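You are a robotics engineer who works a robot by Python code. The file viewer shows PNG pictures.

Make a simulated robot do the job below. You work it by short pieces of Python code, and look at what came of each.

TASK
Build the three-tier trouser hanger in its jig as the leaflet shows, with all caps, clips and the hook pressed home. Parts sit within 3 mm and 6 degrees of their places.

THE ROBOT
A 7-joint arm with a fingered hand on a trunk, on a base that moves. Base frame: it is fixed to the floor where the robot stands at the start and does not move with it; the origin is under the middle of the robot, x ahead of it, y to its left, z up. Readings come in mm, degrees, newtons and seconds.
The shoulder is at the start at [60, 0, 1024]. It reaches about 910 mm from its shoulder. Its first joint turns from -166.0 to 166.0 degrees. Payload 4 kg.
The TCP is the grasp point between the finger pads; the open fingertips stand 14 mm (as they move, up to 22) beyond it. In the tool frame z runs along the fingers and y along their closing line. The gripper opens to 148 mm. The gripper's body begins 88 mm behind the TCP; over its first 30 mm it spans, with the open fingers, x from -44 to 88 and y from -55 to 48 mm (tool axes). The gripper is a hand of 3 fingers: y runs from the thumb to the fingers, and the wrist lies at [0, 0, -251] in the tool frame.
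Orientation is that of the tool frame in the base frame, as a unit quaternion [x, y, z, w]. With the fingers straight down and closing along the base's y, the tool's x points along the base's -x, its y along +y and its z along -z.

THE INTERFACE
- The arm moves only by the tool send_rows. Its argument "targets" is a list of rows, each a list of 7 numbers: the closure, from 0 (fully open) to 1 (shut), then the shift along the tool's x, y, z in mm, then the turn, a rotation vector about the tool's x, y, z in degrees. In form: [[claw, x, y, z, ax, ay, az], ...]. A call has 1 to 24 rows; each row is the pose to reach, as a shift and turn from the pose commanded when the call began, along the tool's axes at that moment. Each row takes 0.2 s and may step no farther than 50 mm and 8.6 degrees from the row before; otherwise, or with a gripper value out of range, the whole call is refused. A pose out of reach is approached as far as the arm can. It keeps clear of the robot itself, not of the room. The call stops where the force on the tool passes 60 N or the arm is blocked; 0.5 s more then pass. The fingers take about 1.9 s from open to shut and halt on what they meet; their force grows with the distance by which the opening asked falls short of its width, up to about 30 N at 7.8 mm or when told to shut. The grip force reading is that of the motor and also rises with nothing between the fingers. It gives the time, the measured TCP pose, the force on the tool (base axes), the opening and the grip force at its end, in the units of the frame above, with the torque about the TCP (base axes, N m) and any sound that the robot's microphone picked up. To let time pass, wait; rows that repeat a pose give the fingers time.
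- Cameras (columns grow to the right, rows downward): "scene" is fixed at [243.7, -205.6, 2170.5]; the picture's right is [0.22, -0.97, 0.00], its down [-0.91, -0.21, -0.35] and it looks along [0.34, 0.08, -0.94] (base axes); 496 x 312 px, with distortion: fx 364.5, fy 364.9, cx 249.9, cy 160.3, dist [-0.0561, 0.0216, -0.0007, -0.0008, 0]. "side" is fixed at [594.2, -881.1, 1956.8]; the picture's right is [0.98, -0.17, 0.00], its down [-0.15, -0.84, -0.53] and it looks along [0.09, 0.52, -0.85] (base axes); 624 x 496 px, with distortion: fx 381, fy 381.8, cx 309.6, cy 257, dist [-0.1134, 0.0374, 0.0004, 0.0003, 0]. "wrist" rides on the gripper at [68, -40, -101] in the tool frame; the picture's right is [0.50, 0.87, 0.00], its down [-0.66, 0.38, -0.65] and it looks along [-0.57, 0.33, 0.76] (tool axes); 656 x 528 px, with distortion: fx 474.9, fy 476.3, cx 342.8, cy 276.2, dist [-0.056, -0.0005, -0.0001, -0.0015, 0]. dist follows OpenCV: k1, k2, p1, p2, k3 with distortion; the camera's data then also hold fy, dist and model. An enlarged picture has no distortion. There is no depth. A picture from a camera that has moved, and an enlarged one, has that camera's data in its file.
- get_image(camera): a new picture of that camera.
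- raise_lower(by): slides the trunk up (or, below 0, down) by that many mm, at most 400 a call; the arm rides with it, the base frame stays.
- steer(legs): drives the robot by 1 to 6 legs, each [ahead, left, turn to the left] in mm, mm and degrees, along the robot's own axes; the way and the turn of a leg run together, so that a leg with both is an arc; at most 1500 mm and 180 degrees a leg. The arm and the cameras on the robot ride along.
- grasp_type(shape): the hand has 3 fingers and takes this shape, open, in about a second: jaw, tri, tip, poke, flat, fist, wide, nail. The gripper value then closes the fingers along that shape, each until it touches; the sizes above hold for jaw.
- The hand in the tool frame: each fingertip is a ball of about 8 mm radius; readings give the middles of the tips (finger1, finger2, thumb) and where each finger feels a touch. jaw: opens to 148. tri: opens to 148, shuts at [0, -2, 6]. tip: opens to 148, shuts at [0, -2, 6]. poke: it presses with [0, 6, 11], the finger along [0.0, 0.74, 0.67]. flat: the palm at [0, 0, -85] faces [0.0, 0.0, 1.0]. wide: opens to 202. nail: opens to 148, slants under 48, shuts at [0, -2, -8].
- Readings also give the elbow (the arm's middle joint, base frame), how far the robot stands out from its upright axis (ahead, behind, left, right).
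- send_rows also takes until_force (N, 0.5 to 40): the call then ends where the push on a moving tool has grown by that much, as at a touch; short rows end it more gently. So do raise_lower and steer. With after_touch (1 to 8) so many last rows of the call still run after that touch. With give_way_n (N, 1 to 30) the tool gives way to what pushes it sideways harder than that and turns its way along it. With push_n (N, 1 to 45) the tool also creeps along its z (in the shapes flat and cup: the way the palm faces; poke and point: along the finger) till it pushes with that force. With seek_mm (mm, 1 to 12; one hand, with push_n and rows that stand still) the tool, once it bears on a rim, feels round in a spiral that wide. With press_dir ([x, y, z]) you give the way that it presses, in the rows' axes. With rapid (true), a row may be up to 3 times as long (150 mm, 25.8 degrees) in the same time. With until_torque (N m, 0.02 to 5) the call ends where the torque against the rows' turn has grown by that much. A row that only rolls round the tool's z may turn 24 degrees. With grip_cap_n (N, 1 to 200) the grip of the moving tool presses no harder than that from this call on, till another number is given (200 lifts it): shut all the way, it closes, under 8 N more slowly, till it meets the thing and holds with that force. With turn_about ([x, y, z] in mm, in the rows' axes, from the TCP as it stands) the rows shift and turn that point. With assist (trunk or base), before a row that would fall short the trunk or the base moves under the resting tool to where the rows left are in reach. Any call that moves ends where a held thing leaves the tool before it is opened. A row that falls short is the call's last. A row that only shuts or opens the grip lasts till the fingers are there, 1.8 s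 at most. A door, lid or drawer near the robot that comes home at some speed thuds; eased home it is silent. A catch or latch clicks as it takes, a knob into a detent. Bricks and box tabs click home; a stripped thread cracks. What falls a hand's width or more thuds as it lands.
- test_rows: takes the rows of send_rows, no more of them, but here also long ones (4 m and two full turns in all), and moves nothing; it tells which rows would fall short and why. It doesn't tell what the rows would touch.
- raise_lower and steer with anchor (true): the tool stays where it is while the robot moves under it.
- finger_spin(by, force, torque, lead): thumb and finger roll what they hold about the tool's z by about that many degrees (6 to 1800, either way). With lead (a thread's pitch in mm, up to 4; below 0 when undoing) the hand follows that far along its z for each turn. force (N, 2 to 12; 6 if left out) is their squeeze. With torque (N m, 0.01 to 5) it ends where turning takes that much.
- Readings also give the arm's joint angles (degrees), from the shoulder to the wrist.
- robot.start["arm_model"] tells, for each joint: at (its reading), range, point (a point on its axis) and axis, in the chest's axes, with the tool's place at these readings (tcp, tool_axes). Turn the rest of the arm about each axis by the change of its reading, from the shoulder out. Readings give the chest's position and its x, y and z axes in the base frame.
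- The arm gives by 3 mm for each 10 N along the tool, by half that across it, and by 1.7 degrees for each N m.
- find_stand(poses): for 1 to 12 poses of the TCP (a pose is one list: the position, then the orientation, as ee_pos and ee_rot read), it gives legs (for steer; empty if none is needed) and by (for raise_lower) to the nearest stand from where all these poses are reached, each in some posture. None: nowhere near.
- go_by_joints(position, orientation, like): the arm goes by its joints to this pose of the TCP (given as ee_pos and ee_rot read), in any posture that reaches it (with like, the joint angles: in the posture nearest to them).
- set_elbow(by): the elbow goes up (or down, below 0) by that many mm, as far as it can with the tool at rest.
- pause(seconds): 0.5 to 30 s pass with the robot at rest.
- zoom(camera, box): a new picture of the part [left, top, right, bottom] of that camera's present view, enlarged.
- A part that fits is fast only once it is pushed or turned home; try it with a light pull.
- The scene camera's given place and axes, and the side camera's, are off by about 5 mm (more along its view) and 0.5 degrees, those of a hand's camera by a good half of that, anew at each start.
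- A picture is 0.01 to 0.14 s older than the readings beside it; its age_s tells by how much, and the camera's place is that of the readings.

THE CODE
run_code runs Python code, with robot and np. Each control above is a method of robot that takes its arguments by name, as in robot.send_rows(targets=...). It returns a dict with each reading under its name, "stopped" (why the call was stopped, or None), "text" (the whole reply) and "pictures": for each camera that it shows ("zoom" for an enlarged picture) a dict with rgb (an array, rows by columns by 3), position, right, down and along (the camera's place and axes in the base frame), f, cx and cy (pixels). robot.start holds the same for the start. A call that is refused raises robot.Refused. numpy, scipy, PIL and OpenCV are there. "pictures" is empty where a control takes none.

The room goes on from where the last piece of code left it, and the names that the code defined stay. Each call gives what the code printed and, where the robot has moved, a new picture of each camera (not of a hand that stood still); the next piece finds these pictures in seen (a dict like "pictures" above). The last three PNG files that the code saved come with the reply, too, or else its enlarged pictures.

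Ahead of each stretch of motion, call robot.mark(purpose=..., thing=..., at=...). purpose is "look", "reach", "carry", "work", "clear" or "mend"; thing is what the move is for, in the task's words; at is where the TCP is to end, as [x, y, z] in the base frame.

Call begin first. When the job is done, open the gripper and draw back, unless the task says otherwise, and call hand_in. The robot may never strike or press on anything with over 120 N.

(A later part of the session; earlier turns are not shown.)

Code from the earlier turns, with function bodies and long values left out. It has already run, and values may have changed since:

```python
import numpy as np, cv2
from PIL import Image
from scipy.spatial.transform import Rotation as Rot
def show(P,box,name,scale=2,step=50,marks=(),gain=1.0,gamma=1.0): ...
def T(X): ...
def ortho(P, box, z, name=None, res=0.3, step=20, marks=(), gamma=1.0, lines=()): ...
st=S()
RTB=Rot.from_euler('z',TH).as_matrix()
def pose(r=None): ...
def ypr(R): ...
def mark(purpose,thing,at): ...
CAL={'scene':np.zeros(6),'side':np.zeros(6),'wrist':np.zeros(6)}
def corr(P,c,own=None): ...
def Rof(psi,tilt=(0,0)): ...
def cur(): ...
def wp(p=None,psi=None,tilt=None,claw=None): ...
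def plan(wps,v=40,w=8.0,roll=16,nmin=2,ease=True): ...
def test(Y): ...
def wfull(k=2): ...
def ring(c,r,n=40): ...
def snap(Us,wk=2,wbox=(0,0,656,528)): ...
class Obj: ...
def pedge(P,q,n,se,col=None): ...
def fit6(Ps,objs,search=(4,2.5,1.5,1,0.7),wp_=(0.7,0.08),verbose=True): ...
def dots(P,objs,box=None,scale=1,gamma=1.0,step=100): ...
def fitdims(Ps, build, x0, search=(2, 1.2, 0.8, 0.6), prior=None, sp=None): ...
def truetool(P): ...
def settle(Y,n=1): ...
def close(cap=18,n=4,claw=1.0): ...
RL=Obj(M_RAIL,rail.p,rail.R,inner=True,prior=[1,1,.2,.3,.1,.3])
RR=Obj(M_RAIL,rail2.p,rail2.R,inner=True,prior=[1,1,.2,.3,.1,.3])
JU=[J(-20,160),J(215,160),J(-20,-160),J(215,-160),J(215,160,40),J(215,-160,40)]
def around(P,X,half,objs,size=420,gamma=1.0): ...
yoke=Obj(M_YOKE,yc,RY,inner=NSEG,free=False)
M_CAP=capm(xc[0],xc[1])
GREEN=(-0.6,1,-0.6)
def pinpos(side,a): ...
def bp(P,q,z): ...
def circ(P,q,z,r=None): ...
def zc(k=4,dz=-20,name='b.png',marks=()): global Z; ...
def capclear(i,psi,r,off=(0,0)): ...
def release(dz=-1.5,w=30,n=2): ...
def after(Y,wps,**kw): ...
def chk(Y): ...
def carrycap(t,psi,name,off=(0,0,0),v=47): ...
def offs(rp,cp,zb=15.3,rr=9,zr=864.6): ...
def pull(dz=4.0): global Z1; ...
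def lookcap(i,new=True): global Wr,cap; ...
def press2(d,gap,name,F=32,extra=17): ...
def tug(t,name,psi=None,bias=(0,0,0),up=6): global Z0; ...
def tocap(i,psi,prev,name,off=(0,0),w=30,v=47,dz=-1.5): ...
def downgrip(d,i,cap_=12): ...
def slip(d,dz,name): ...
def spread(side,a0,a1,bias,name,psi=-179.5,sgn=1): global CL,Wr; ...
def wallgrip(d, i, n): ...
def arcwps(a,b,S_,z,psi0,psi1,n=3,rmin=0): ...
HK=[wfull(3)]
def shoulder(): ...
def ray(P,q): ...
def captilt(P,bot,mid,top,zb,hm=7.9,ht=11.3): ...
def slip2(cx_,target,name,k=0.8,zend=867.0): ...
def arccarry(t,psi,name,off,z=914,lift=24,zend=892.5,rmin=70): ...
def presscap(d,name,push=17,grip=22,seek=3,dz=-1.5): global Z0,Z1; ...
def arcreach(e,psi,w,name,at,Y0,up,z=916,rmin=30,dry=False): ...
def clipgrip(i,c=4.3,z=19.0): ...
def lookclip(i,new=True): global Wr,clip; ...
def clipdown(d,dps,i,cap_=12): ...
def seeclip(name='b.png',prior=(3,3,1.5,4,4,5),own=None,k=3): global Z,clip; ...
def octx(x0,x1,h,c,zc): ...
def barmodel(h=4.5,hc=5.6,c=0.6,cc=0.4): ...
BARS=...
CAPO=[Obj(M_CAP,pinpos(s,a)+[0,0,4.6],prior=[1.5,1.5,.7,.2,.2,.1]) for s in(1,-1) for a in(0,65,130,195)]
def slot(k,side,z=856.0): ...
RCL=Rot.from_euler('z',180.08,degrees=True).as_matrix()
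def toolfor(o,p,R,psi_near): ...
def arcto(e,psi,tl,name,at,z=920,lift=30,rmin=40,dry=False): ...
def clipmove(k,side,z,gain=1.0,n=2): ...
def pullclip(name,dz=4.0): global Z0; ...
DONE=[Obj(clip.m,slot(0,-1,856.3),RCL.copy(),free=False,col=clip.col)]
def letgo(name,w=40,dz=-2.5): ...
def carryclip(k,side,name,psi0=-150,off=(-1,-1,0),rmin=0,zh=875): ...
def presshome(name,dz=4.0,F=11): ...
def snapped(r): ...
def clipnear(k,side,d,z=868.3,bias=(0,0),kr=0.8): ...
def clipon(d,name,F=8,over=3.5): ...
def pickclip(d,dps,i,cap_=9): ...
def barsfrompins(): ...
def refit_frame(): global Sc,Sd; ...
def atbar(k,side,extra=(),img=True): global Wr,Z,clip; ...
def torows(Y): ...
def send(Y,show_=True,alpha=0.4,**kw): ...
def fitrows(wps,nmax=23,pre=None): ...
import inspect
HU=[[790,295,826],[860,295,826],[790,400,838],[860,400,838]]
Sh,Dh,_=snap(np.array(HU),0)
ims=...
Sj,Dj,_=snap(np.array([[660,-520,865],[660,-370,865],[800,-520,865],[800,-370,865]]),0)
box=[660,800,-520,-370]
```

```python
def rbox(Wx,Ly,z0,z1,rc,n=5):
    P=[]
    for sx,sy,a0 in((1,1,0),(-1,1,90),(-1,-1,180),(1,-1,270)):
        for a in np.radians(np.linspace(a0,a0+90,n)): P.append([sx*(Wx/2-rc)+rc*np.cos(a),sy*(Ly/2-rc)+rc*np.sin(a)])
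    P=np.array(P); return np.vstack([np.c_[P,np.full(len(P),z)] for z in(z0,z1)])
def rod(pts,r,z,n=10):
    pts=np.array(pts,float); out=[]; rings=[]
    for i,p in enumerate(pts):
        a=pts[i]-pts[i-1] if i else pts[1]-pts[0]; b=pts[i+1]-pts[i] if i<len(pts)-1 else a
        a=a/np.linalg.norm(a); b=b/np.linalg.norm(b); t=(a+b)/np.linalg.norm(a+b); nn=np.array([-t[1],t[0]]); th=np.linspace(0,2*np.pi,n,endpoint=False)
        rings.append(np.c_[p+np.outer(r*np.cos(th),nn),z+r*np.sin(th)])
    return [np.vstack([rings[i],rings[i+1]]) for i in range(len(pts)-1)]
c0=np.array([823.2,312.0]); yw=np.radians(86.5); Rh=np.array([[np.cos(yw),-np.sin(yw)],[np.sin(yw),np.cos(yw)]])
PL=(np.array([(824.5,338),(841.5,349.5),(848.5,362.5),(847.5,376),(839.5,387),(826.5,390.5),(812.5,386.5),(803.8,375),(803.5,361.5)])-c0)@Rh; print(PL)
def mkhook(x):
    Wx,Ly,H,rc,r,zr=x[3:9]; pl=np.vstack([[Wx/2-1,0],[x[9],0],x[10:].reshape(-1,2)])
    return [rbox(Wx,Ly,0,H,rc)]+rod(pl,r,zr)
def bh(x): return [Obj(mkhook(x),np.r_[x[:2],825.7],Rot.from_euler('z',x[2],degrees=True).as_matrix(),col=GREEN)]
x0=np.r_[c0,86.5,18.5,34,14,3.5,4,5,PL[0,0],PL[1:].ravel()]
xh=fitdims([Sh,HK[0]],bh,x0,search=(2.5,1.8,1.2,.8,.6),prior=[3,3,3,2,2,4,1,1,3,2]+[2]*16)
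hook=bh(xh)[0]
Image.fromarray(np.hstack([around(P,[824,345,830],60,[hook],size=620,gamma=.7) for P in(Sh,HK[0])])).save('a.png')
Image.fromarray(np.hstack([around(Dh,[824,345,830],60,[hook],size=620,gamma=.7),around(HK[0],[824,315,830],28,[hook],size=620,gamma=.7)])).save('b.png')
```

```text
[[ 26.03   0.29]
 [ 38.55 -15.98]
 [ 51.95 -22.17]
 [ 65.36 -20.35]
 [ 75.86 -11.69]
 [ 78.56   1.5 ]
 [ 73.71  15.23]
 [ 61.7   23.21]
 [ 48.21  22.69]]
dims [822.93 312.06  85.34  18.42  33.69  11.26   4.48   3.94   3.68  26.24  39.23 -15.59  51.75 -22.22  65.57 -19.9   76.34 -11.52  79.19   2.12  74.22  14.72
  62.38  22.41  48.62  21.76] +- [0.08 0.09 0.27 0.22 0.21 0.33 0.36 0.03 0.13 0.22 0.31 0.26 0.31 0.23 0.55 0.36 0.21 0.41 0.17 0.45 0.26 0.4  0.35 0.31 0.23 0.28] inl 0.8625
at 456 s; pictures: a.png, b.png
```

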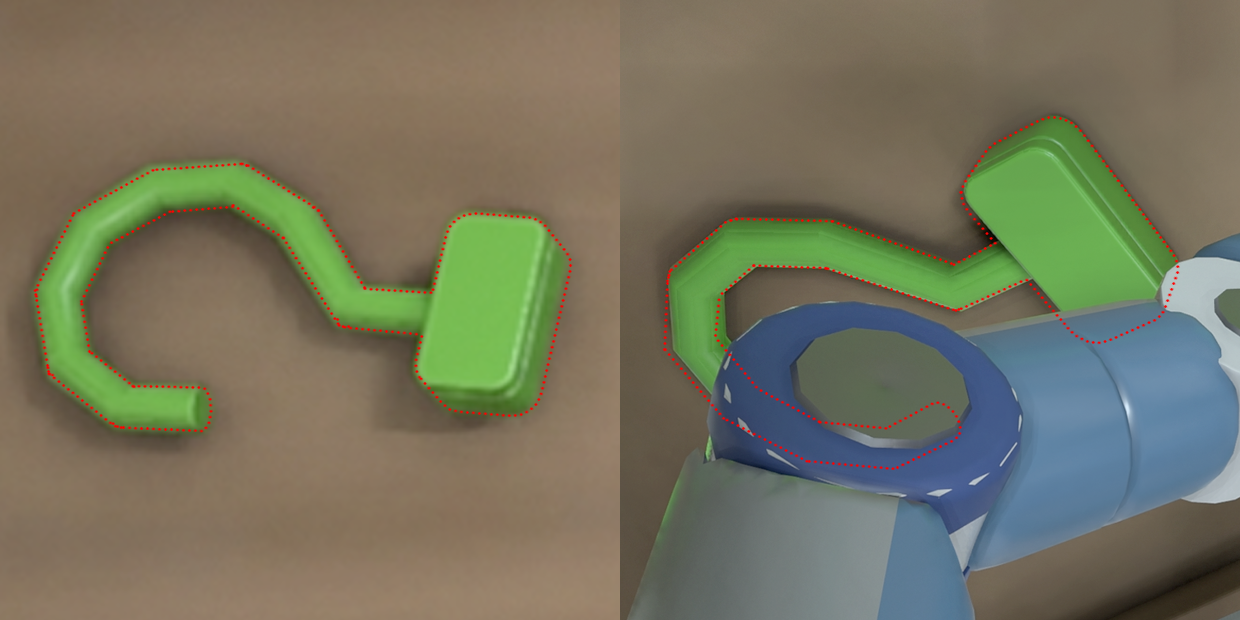

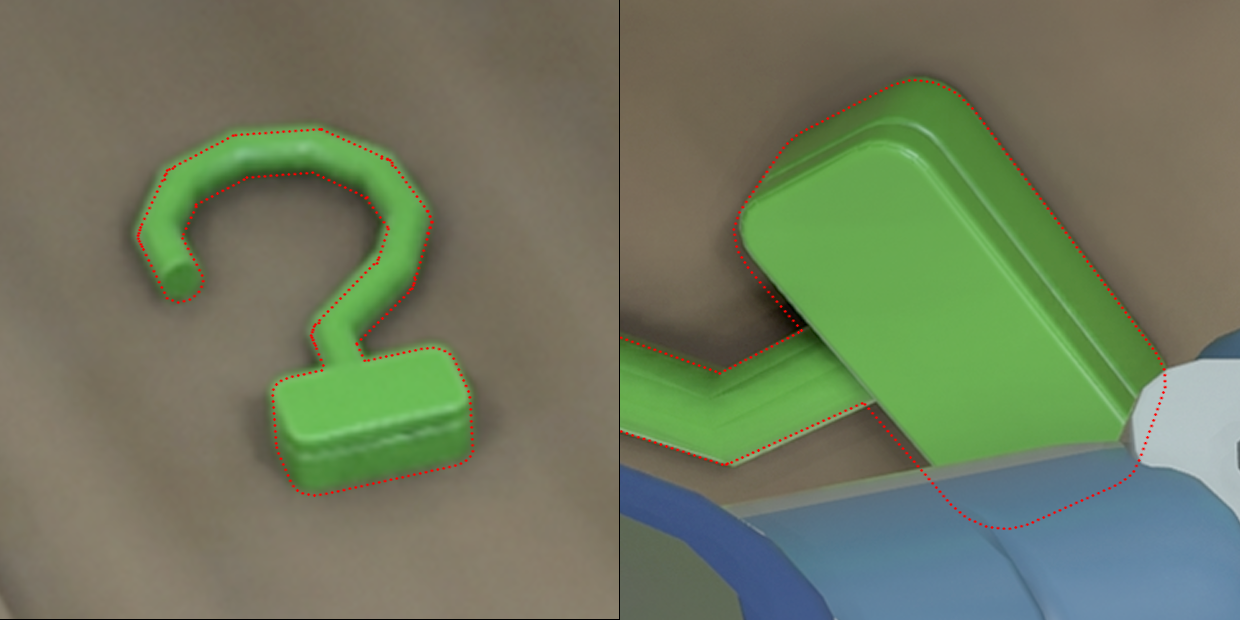

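```python
def mkhook(x):
    Wx,Ly,H,rc,r,zr=x[3:9]; pl=np.vstack([[Wx/2-1,0],[x[9],0],x[12:].reshape(-1,2)])
    return [rbox(Wx,Ly,0,x[10],rc),rbox(Wx-2*x[11],Ly-2*x[11],x[10],H,rc-x[11])]+rod(pl,r,zr)
x1=np.r_[xh[:3],18,34,12,4,4,4,xh[9],8.2,0.5,xh[10:]]
xh=fitdims([Sh,Dh,HK[0]],bh,x1,search=(1.2,.8,.6),prior=[1,1,1,.5,.5,.5,.5,.2,.5,1,.3,.3]+[1]*16); hook=bh(xh)[0]
p,R=pose(); st.cmd=(p+[0,0,.3],R)
Y0=letgo('sixth clip',dz=-2.0)
gh=hook.p+hook.R@[4.6,0,17.8]; psih=xh[2]-210; print(gh,psih)
Y=arcreach(gh+[-2,0,23],psih,46,'hook',gh,Y0,912,rmin=20,dry=True); test(Y)
```

```text
dims [823.   312.15  85.39  18.17  33.67  11.99   4.2    3.91   4.39  26.33   8.22   0.35  39.41 -15.52  51.89 -22.09  65.83 -20.    75.92 -11.21  78.89   2.15
  74.13  14.81  62.41  22.52  48.27  21.99] +- [0.06 0.09 0.19 0.21 0.16 0.2  0.26 0.03 0.09 0.2  0.29 0.12 0.32 0.28 0.26 0.18 0.36 0.23 0.2  0.31 0.17 0.42 0.25 0.31 0.34 0.23 0.2  0.19] inl 0.7698924731182796
heard None
[823.37 316.73 843.5 ] -124.60778396121158
rows 24 end q [-79.07  80.82 -79.93  97.02  81.96  78.99  17.65] j7 range -34.43427212169048 17.646875043026924 min clear 74.98375193195281 min swivel 76.41812622291987
{'rapid': True}
every row is in reach
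fingertips at the last pose, as now bent (base frame): [[757.0, 507.0, 858.0], [739.0, 462.0, 858.0], [710.0, 500.0, 858.0]]
at 457 s; pictures: scene, wrist, side
```

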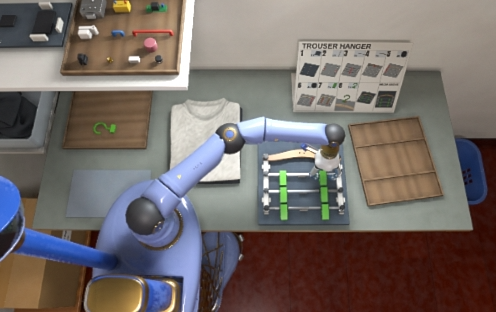

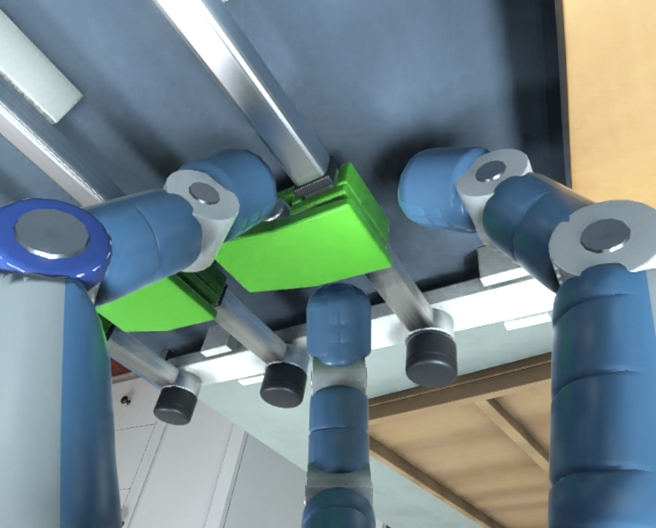

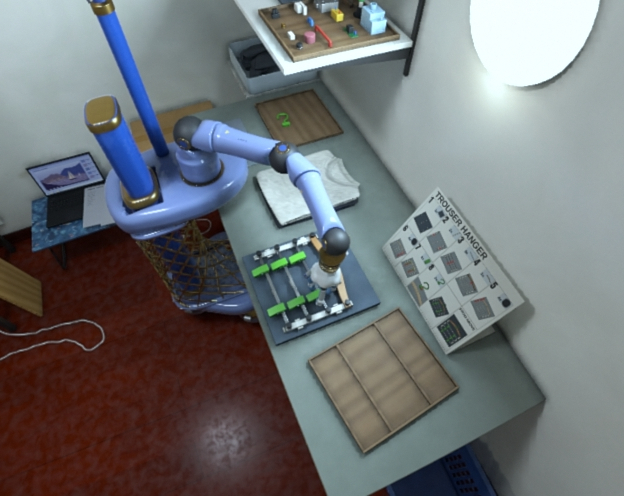

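```python
r=arcreach(gh+[-2,0,23],psih,46,'hook',gh,Y0,912,rmin=20)
Wr=wfull(2); hook.free=False
fit6([Wr],[hook],search=(6,4,3,2,1,.7),wp_=(3,.1))
p,R=truetool(Wr); print('tool',p,ypr(R),'shift',gh-p)
Image.fromarray(dots(Wr,[hook],None,.9,.7)).save('a.png')
```

```text
rows 24 end q [-79.07  80.82 -79.93  97.02  81.96  78.99  17.65] j7 range -34.43427212169048 17.646875043026924 min clear 74.98375193195281 min swivel 76.41812622291987
{'rapid': True}
t 462.7 pos [823.26 314.4  867.3 ] yaw/lean [-124.87    0.08   -0.21] F [ 0.26 -0.67  0.6 ] Tq [-0.01  0.02  0.  ] w 44.9 g 0.0 stop None
   tips [[27.4, 16.3, 7.3], [-26.9, 15.0, 5.8], [-0.4, -31.6, 5.7]] elbow [ 510.05  376.48 1165.6 ] q [-78.9, 82.1, -81.0, 96.7, 82.8, 80.1, 17.7] chest [ 344.36   56.58 1126.7 ]
    {"joints allow a turn about the tool's z of": [150.0, -190.0]}
   reading-aim [ 1.89 -2.33  0.8 ] [-0.21 -0.08 -0.27]
wrist own [ 2.63  0.13 -1.76] [-0.01 -0.01 -0.  ]
inliers [('wrist', 166, 126)]
tool [826.86 314.2  865.14] [-124.83    0.02   -0.27] shift [ -3.49   2.53 -21.64]
at 463 s; pictures: scene, wrist, side, a.png
```

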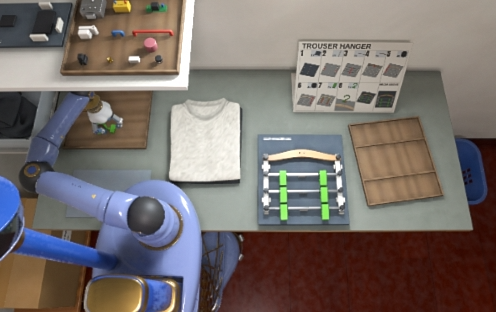

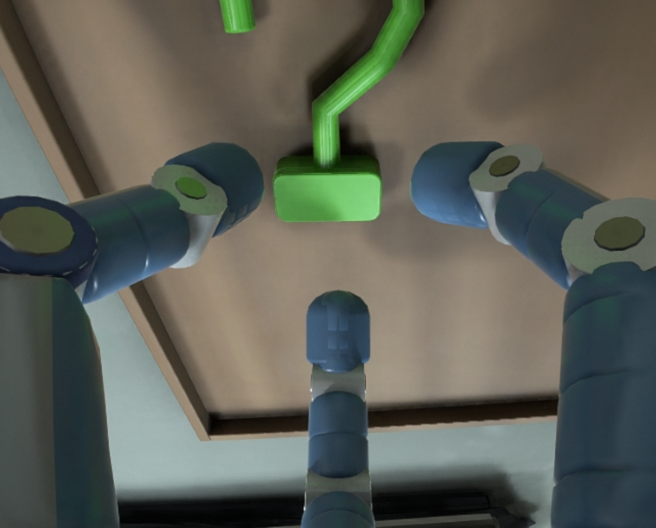

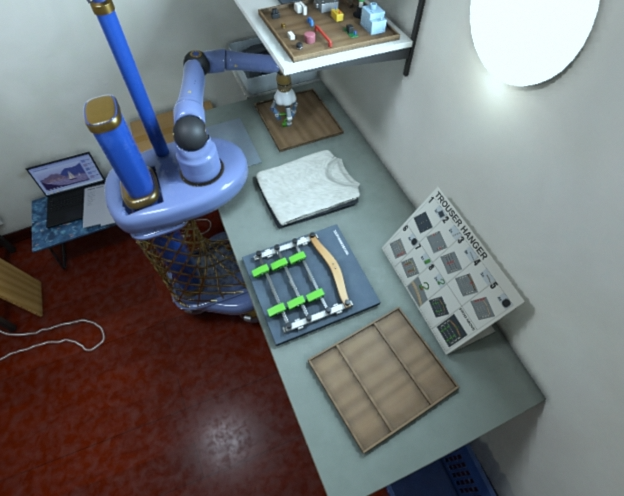

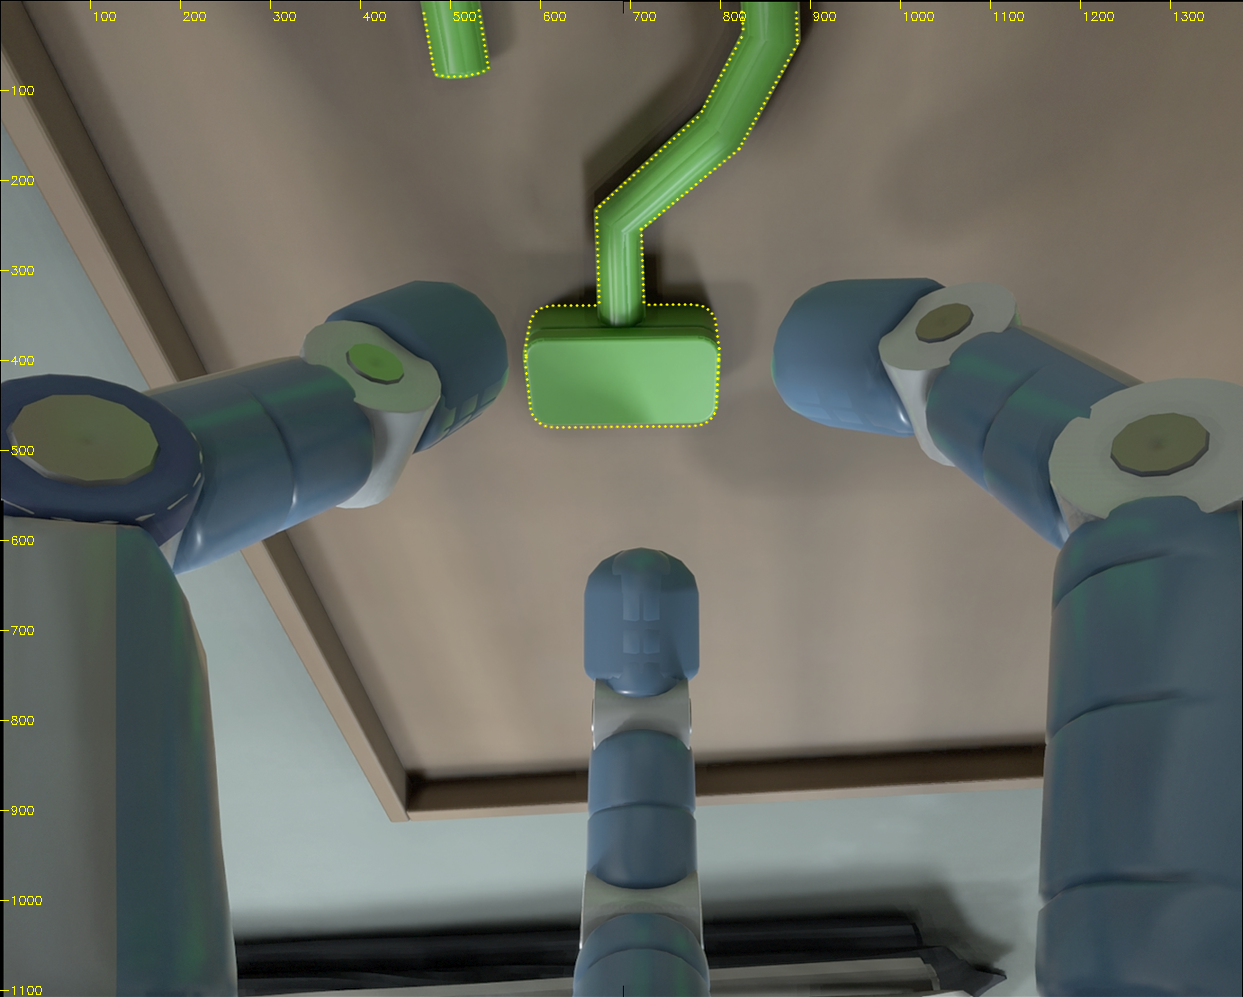

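```python
WH=[Wr]
res=pose()[0]-cur()[:3]; print('res',res)
d=gh-p; x=cur(); tgt=x[:3]+d+res*[.9,.9,.9]
Y=plan([wp([tgt[0],tgt[1],x[2]-0.35*abs(d[2])],psih),wp(tgt)],v=9)
mark('reach','hook',gh); r=send(Y,alpha=0,until_force=4)
Wr=wfull(2); fit6([Wr],[hook],search=(5,4,3,2,1,.7),wp_=(3,.1)); WH.append(Wr)
p,R=truetool(Wr); print('tool',p,ypr(R),'shift',gh-p)
Image.fromarray(dots(Wr,[hook],[300,0,1100,800],1.2,.7)).save('a.png')
```

```text
res [ 1.14 -1.4   0.48]
t 464.1 pos [821.78 315.56 842.5 ] yaw/lean [-124.87    0.04   -0.11] F [ 0.81 -0.49  0.7 ] Tq [-0.02 -0.02 -0.03] w 44.9 g 0.1 stop None
   tips [[27.4, 16.3, 7.3], [-26.9, 15.0, 5.8], [-0.4, -31.6, 5.7]] elbow [ 510.45  375.98 1154.7 ] q [-78.9, 84.5, -79.2, 96.5, 85.5, 78.6, 17.7] chest [ 344.68   56.61 1128.7 ]
    {"joints allow a turn about the tool's z of": [150.0, -190.0]}
   reading-aim [ 2.12 -1.52 -3.11] [-0.05 -0.02 -0.27]
wrist own [ 2.49 -0.17 -1.88] [-0.01 -0.    0.04]
inliers [('wrist', 202, 153)]
tool [824.97 315.97 841.28] [-124.81   -0.02   -0.16] shift [-1.6   0.76  2.22]
at 464 s; pictures: scene, wrist, side, a.png
```

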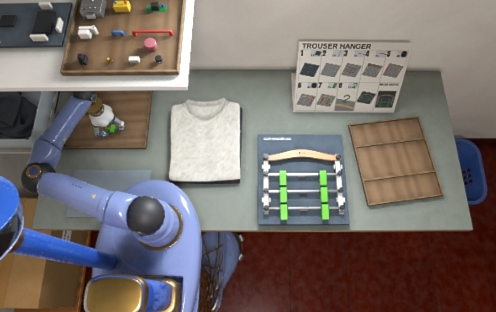

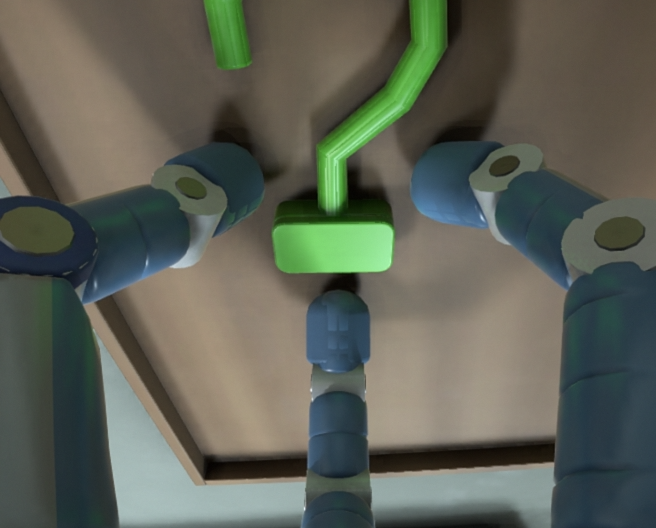

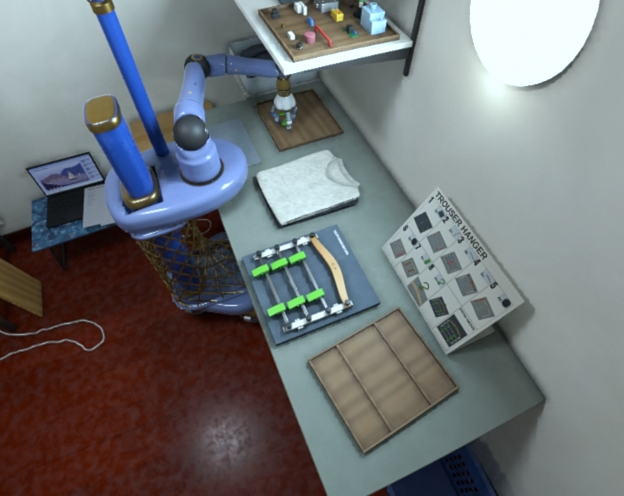

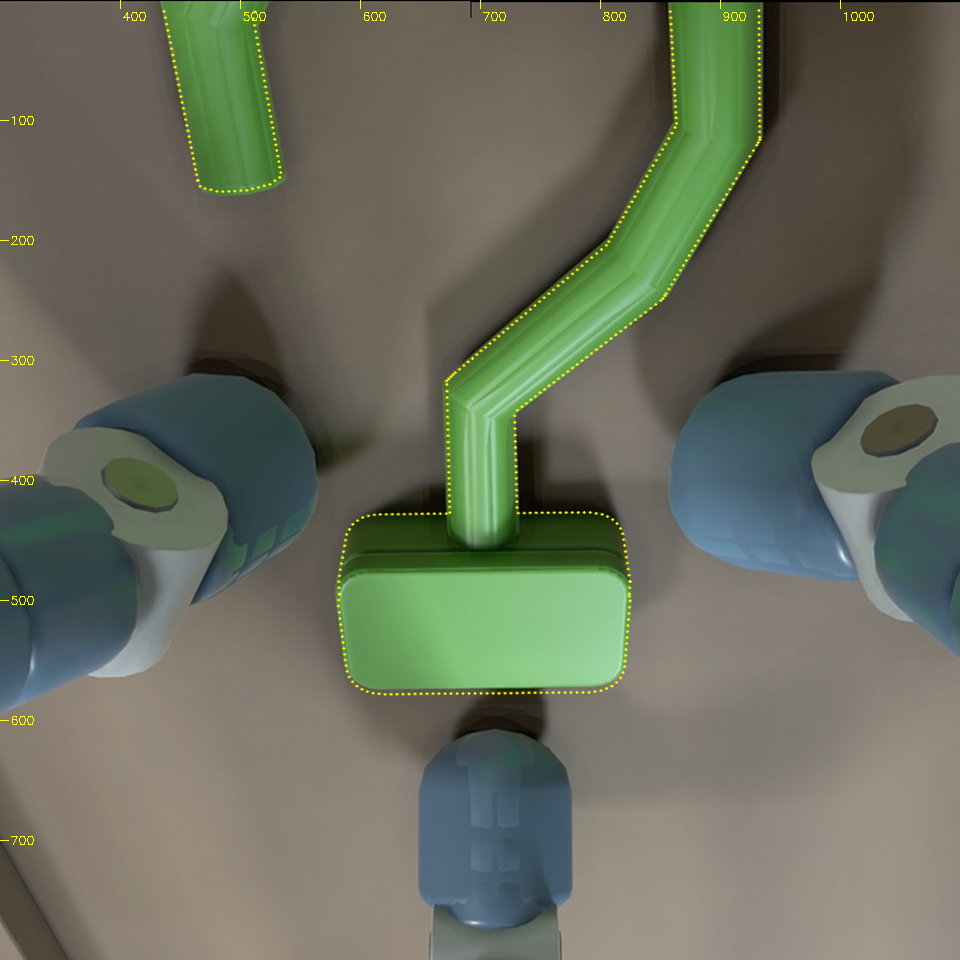

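```python
p,R=pose(); st.cmd=(p+[0,0,0.4],Rof(*[cur()[3],cur()[4:6]]))
close(14)
def seehook(name='a.png',prior=(2,2,1.5,3,3,4),own=None):
    global Wr
    Wr=wfull(2)
    if own is not None: Wr.own=own.copy(); corr(Wr,CAL['wrist'],Wr.own)
    pt,Rt=truetool(Wr)
    if hasattr(hook,'rel'): hook.p=pt+Rt@hook.rel[0]; hook.R=Rt@hook.rel[1]
    hook.free=True; hook.prior=list(prior); Wr.cam='w'; fit6([Wr],[hook],search=(3,2,1.5,1,.7,.5),verbose=False); Wr.cam='wrist'
    hook.rel=(Rt.T@(hook.p-pt),Rt.T@hook.R)
    print('hook',hook.p,'rpy',Rot.from_matrix(hook.R).as_euler('xyz',degrees=True),'tcp in hook',hook.R.T@(pt-hook.p))
    if name: Image.fromarray(dots(Wr,[hook],[300,0,1100,800],1.2,.7)).save(name)
hook0=Obj(hook.m,hook.p.copy(),hook.R.copy(),free=False,col=GREEN)
seehook(own=WH[-1].own)
```

```text
t 466.0 pos [821.75 315.87 842.6 ] yaw/lean [-124.87    0.08   -0.21] F [0.15 0.68 0.6 ] Tq [-0.04 -0.02  0.02] w 19.6 g 9.9 stop None
   tips [[11.7, 4.5, 4.4], [-17.6, 11.5, 4.8], [0.4, -12.8, 4.0]] elbow [ 505.9   377.62 1152.5 ] q [-79.0, 84.5, -79.2, 96.5, 85.4, 78.6, 17.7] chest [ 344.68   56.61 1128.7 ]
    {'mean force': [0.06, 0.13, 0.19], 'touch': [[7.6, 7.8, 4.7], [-13.8, 7.9, 6.1], [-4.5, -9.8, 5.0]], "joints allow a turn about the tool's z of": [150.0, -190.0]}
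hook [824.45 308.93 826.  ] rpy [ 1.98 -3.92 88.93] tcp in hook [ 8.4   0.13 14.83]
at 466 s; pictures: scene, wrist, side, a.png
```

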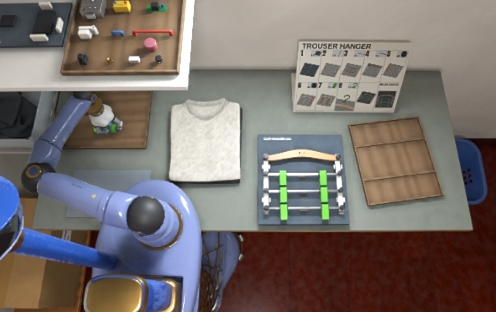

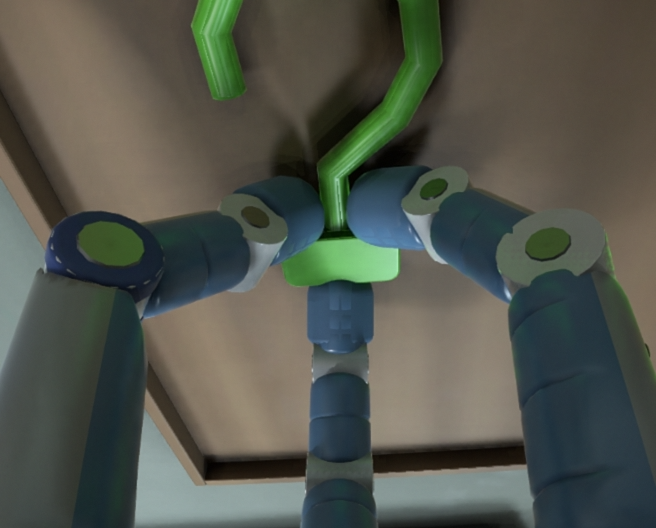

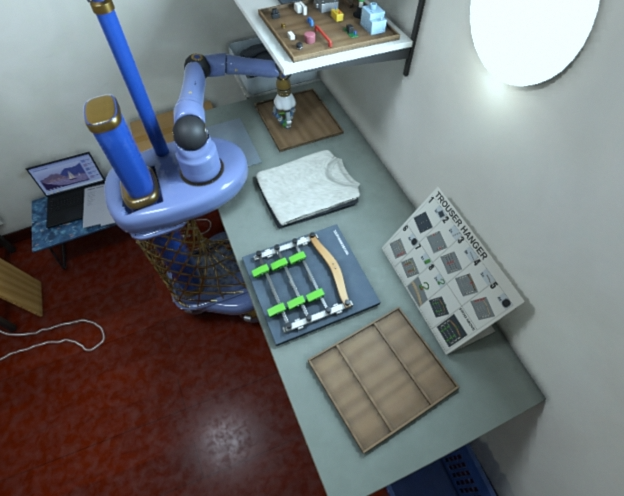

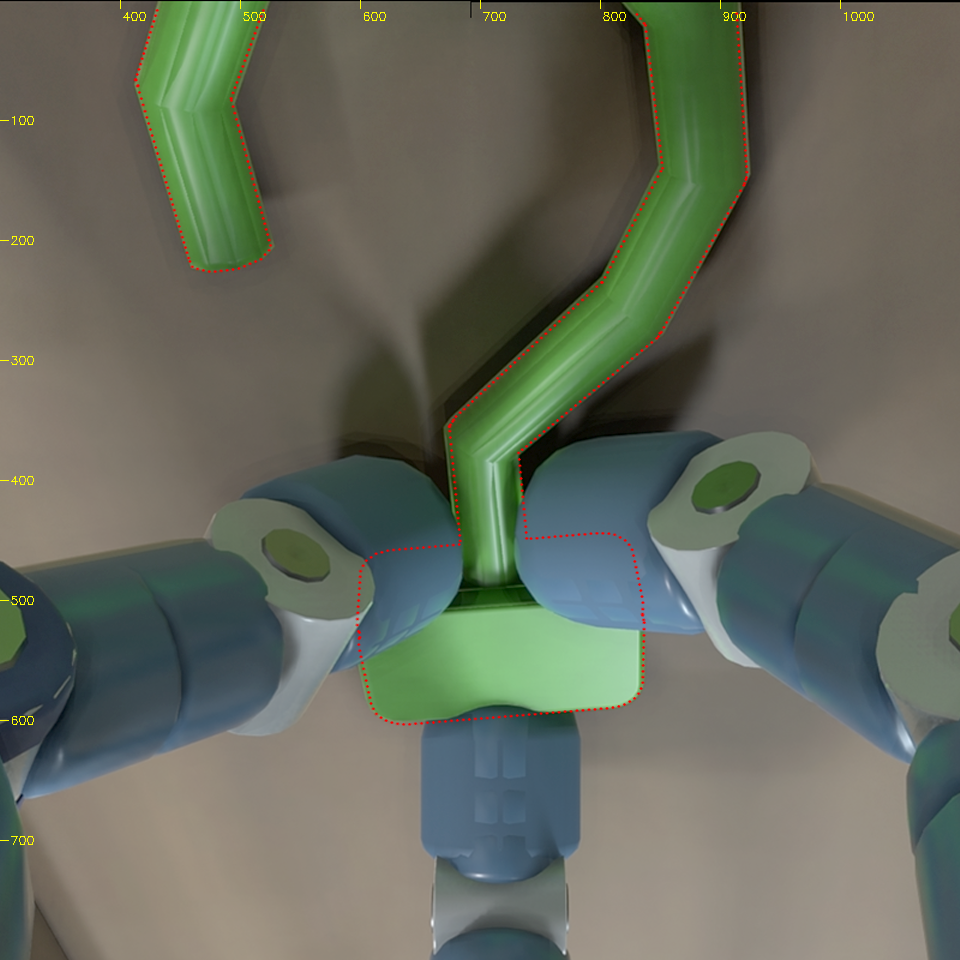

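```python
Wg=Wr
hook0.keep=None
HK[2].own=np.zeros(6) if not hasattr(HK[2],'own') else HK[2].own
for it in range(2):
    h0=bh(xh)[0]; h0.free=False
    for P in WH+[HK[2]]: fit6([P],[h0],search=(2,1.5,1,.7,.5) if (it or P is not HK[2]) else (5,4,3,2,1,.7),wp_=(3,.1),verbose=False)
    xh=fitdims([Sh,Dh,HK[0],HK[2]]+WH,bh,xh,search=(1.0,.7,.5),prior=[1,1,1,.5,.5,.5,.5,.2,.5,1,.3,.3]+[1]*16)
h0=bh(xh)[0]; print([RTB.T@P.own[:3] for P in WH])
Image.fromarray(np.hstack([dots(WH[1],[h0],[400,0,1000,640],1.1,.7),dots(HK[2],[h0],[0,0,600,640],1.1,.7)])).save('b.png')
hook.m=h0.m
S2,D2,_=snap(np.array(HU),0)
Wg.own=WH[1].own.copy(); corr(Wg,CAL['wrist'],Wg.own); Wg.cam='w'; hook.prior=[2,2,2,5,5,5]
fit6([Wg,S2,D2],[hook],search=(2,1.5,1,.7,.5)); Wg.cam='wrist'
pt,Rt=truetool(Wg); hook.rel=(Rt.T@(hook.p-pt),Rt.T@hook.R); print('tcp in hook',hook.R.T@(pt-hook.p),pt)
Image.fromarray(np.hstack([dots(Wg,[hook],[400,0,1000,640],1.1,.7)[:620],around(S2,[824,345,830],60,[hook],size=620,gamma=.7)])).save('a.png')
Image.fromarray(around(D2,[824,345,830],60,[hook],size=620,gamma=.7)).save('c.png')
```

```text
dims [823.02 312.43  85.51  17.62  33.75  11.66   4.1    3.99   4.48  25.95   8.23   0.19  39.48 -15.83  51.75 -22.15  65.7  -20.17  75.8  -10.99  78.69   2.23
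  73.58  14.9   62.07  22.37  47.8   21.73] +- [0.04 0.05 0.15 0.14 0.13 0.16 0.22 0.02 0.05 0.12 0.29 0.09 0.19 0.17 0.17 0.13 0.24 0.18 0.16 0.27 0.12 0.34 0.17 0.23 0.22 0.16 0.11 0.13] inl 0.9709677419354839
dims [823.01 312.47  85.54  17.45  33.7   11.67   4.02   4.     4.52  25.93   8.24   0.13  39.48 -15.88  51.73 -22.16  65.63 -20.28  75.74 -11.04  78.65   2.28
  73.44  14.97  61.96  22.36  47.79  21.69] +- [0.04 0.05 0.14 0.14 0.13 0.14 0.21 0.02 0.04 0.12 0.29 0.08 0.17 0.15 0.18 0.13 0.26 0.19 0.15 0.26 0.11 0.35 0.17 0.23 0.21 0.16 0.1  0.13] inl 0.980498374864572
[array([ 2.59,  0.01, -2.08]), array([ 2.5 , -0.03, -1.68])]
obj [824.51 309.41 826.87] rpy [ 0.57 -3.29 89.22] +- [0.06 0.04 0.08 0.1  0.32 0.07]
inliers [('w', 468, 442), ('scene', 62, 47), ('side', 54, 41)]
tcp in hook [ 7.83 -0.22 14.28] [824.97 316.41 841.58]
at 466 s; pictures: b.png, a.png, c.png
```

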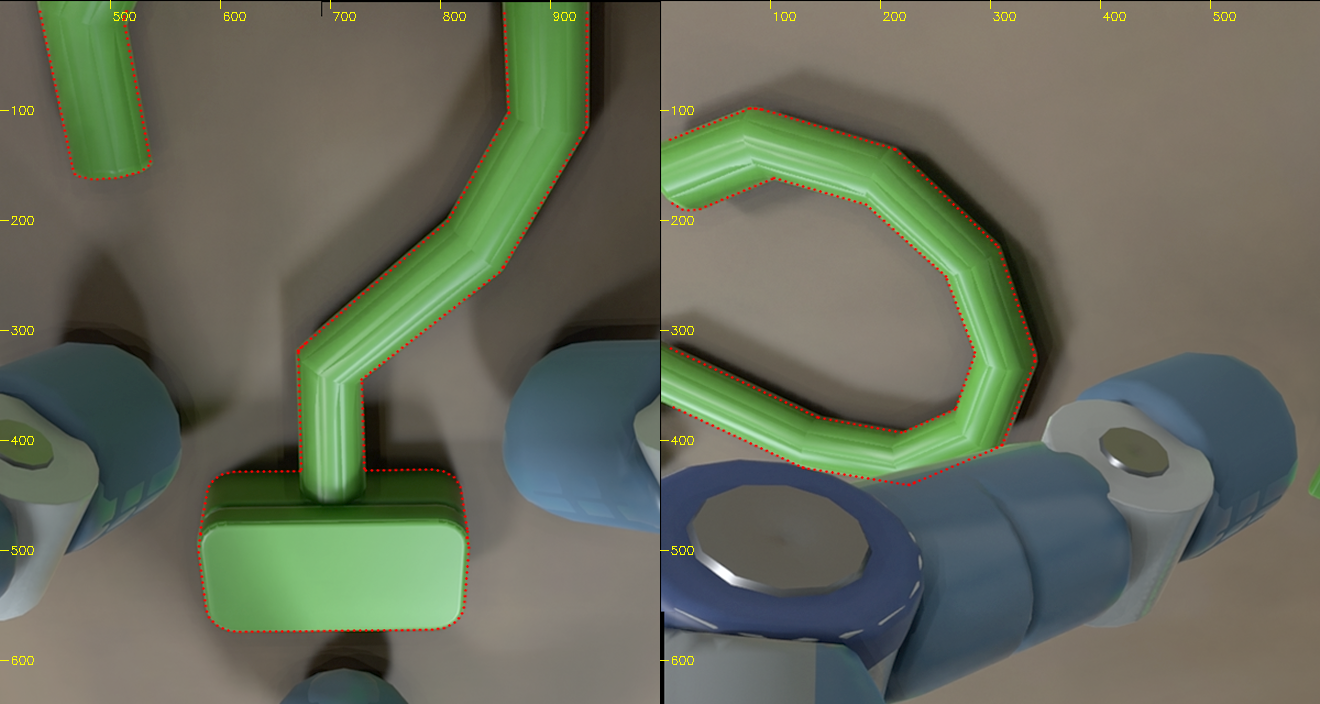

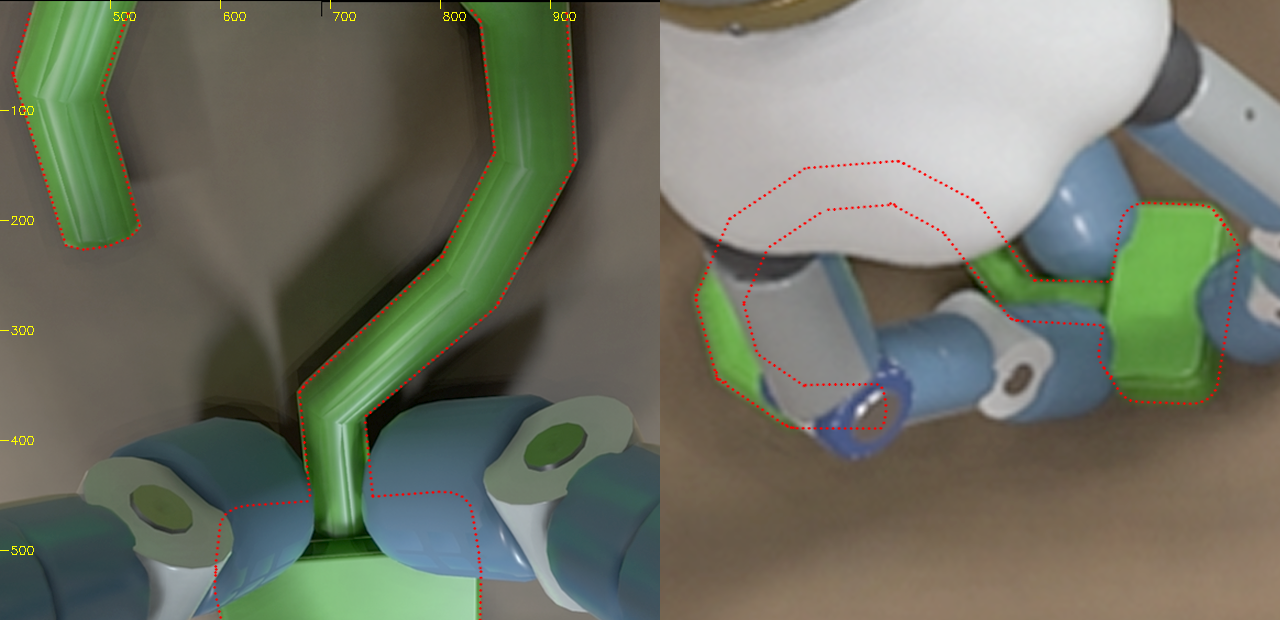

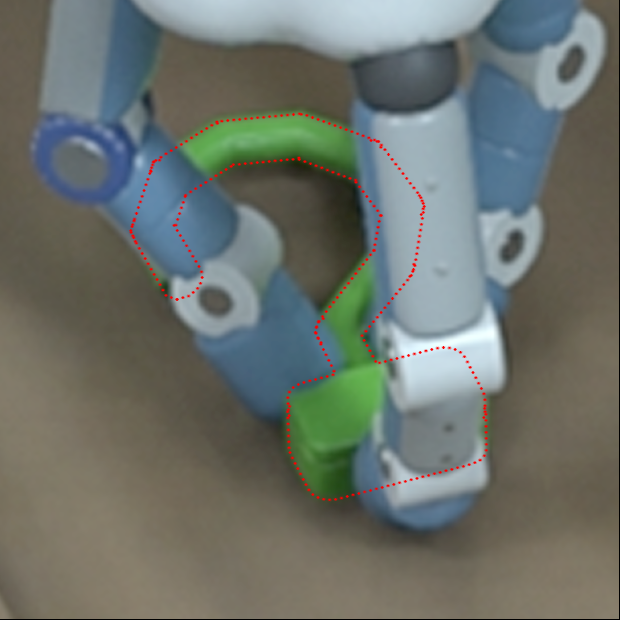

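```python
RH=Rot.from_euler('z',0.1,degrees=True).as_matrix()
def seat(z=865.0): return np.r_[(yoke.p+yoke.R@[0,20.2,0])[:2],z]
pt,psi,tl=toolfor(hook,seat(909),RH,-210); print(seat(),pt,psi,tl)
x=cur(); Y0=np.array([np.r_[x[:3]+[0,0,8],x[3:]],np.r_[x[:3]+[0,0,22],x[3:]]]); e=pt+[-2.5,-0.5,0]
W_=arcwps(x,e,shoulder(),925,x[3],psi,4,0); W_[0][0][2]=905; W_[1][0][2]=920
Y,kw=fitrows([wp(x[:3]+[0,0,40])]+W_+[wp(e,psi,tl)],21,Y0); Y=settle(np.vstack([Y0,Y])); chk(Y); print(kw); test(Y)
print(np.round(Y[:,:4]))
```

```text
[ 706.32 -444.37  865.  ] [ 714.16 -444.58  923.28] -213.9490244186212 [-0.58  3.52]
rows 24 end q [ 24.55  83.01 -86.88  65.21  78.84  89.54  33.79] j7 range 17.043861958265165 33.78667796145759 min clear 67.52382304288378 min swivel 78.4982392841947
{'rapid': True}
every row is in reach
fingertips at the last pose, as now bent (base frame): [[799.0, -285.0, 921.0], [768.0, -279.0, 920.0], [794.0, -264.0, 920.0]]
[[ 822.  316.  851. -125.]
 [ 822.  316.  865. -125.]
 [ 828.  308.  892. -126.]
 [ 847.  282.  901. -129.]
 [ 865.  252.  907. -133.]
 [ 881.  219.  911. -137.]
 [ 898.  183.  914. -142.]
 [ 913.  143.  916. -146.]
 [ 925.   99.  918. -151.]
 [ 931.   52.  920. -157.]
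 [ 929.    2.  922. -162.]
 [ 925.  -49.  923. -167.]
 [ 918.  -99.  924. -173.]
 [ 909. -150.  925. -178.]
 [ 899. -198.  925. -183.]
 [ 881. -242.  925. -188.]
 [ 859. -282.  925. -193.]
 [ 834. -317.  925. -197.]
 [ 810. -348.  925. -201.]
 [ 785. -376.  925. -204.]
 [ 762. -402.  925. -208.]
 [ 737. -425.  924. -211.]
 [ 712. -445.  923. -214.]
 [ 712. -445.  923. -214.]]
at 466 s; pictures: scene, wrist, side
```

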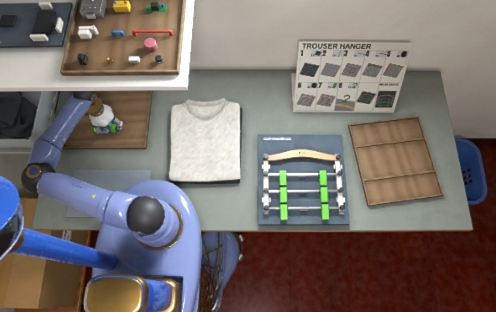

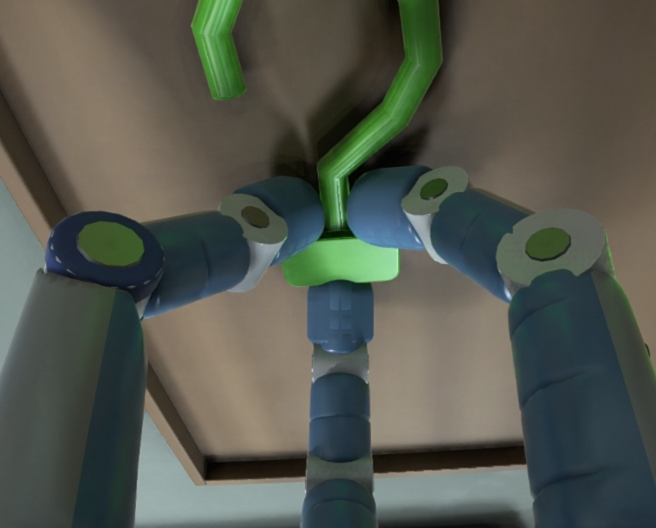

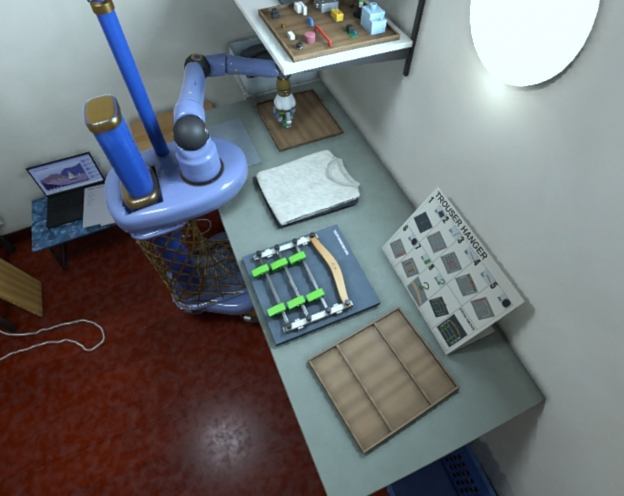

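```python
refit_frame(); print('yoke',yoke.p,Rot.from_matrix(yoke.R).as_euler('xyz',degrees=True))
SJ,DJ,_=snap(JU,0)
mark('carry','hook',seat(865)+[7.8,0,14.3]); r=send(Y,**kw)
seehook(name=None)
Image.fromarray(dots(Wr,[hook,yoke,RL,RR]+BARS+CAPO+DONE,None,1,.8)).save('a.png')
```

```text
rails [ 589.38 -305.92  856.22] [ 590.49 -581.61  855.92]
yoke [ 686.12 -444.4   865.02] [  0.09   0.06 -89.9 ]
t 471.3 pos [ 710.32 -443.31  922.6 ] yaw/lean [145.9   -3.39  -0.9 ] F [ 0.12  0.08 -0.2 ] Tq [-0.01  0.02 -0.02] w 20.6 g 10.0 stop None
   tips [[8.7, 4.1, 2.7], [-21.1, 9.4, 6.7], [0.0, -11.8, 4.7]] elbow [ 695.67 -114.85 1168.7 ] q [23.6, 82.1, -86.5, 66.9, 78.0, 89.0, 33.3] chest [ 343.81   55.47 1124.1 ]
    {'touch': [[5.0, 4.9, 5.9], [-15.3, 6.4, 6.2], [-4.1, -10.6, 4.2]], "joints allow a turn about the tool's z of": [140.0, -210.0]}
   reading-aim [-1.34  1.77 -0.68] [-0.34 -0.13 -0.19]
hook [ 702.31 -442.06  909.38] rpy [-2.91 -2.09 -6.51] tcp in hook [ 9.16 -1.3  13.25]
at 471 s; pictures: scene, wrist, side, a.png
```

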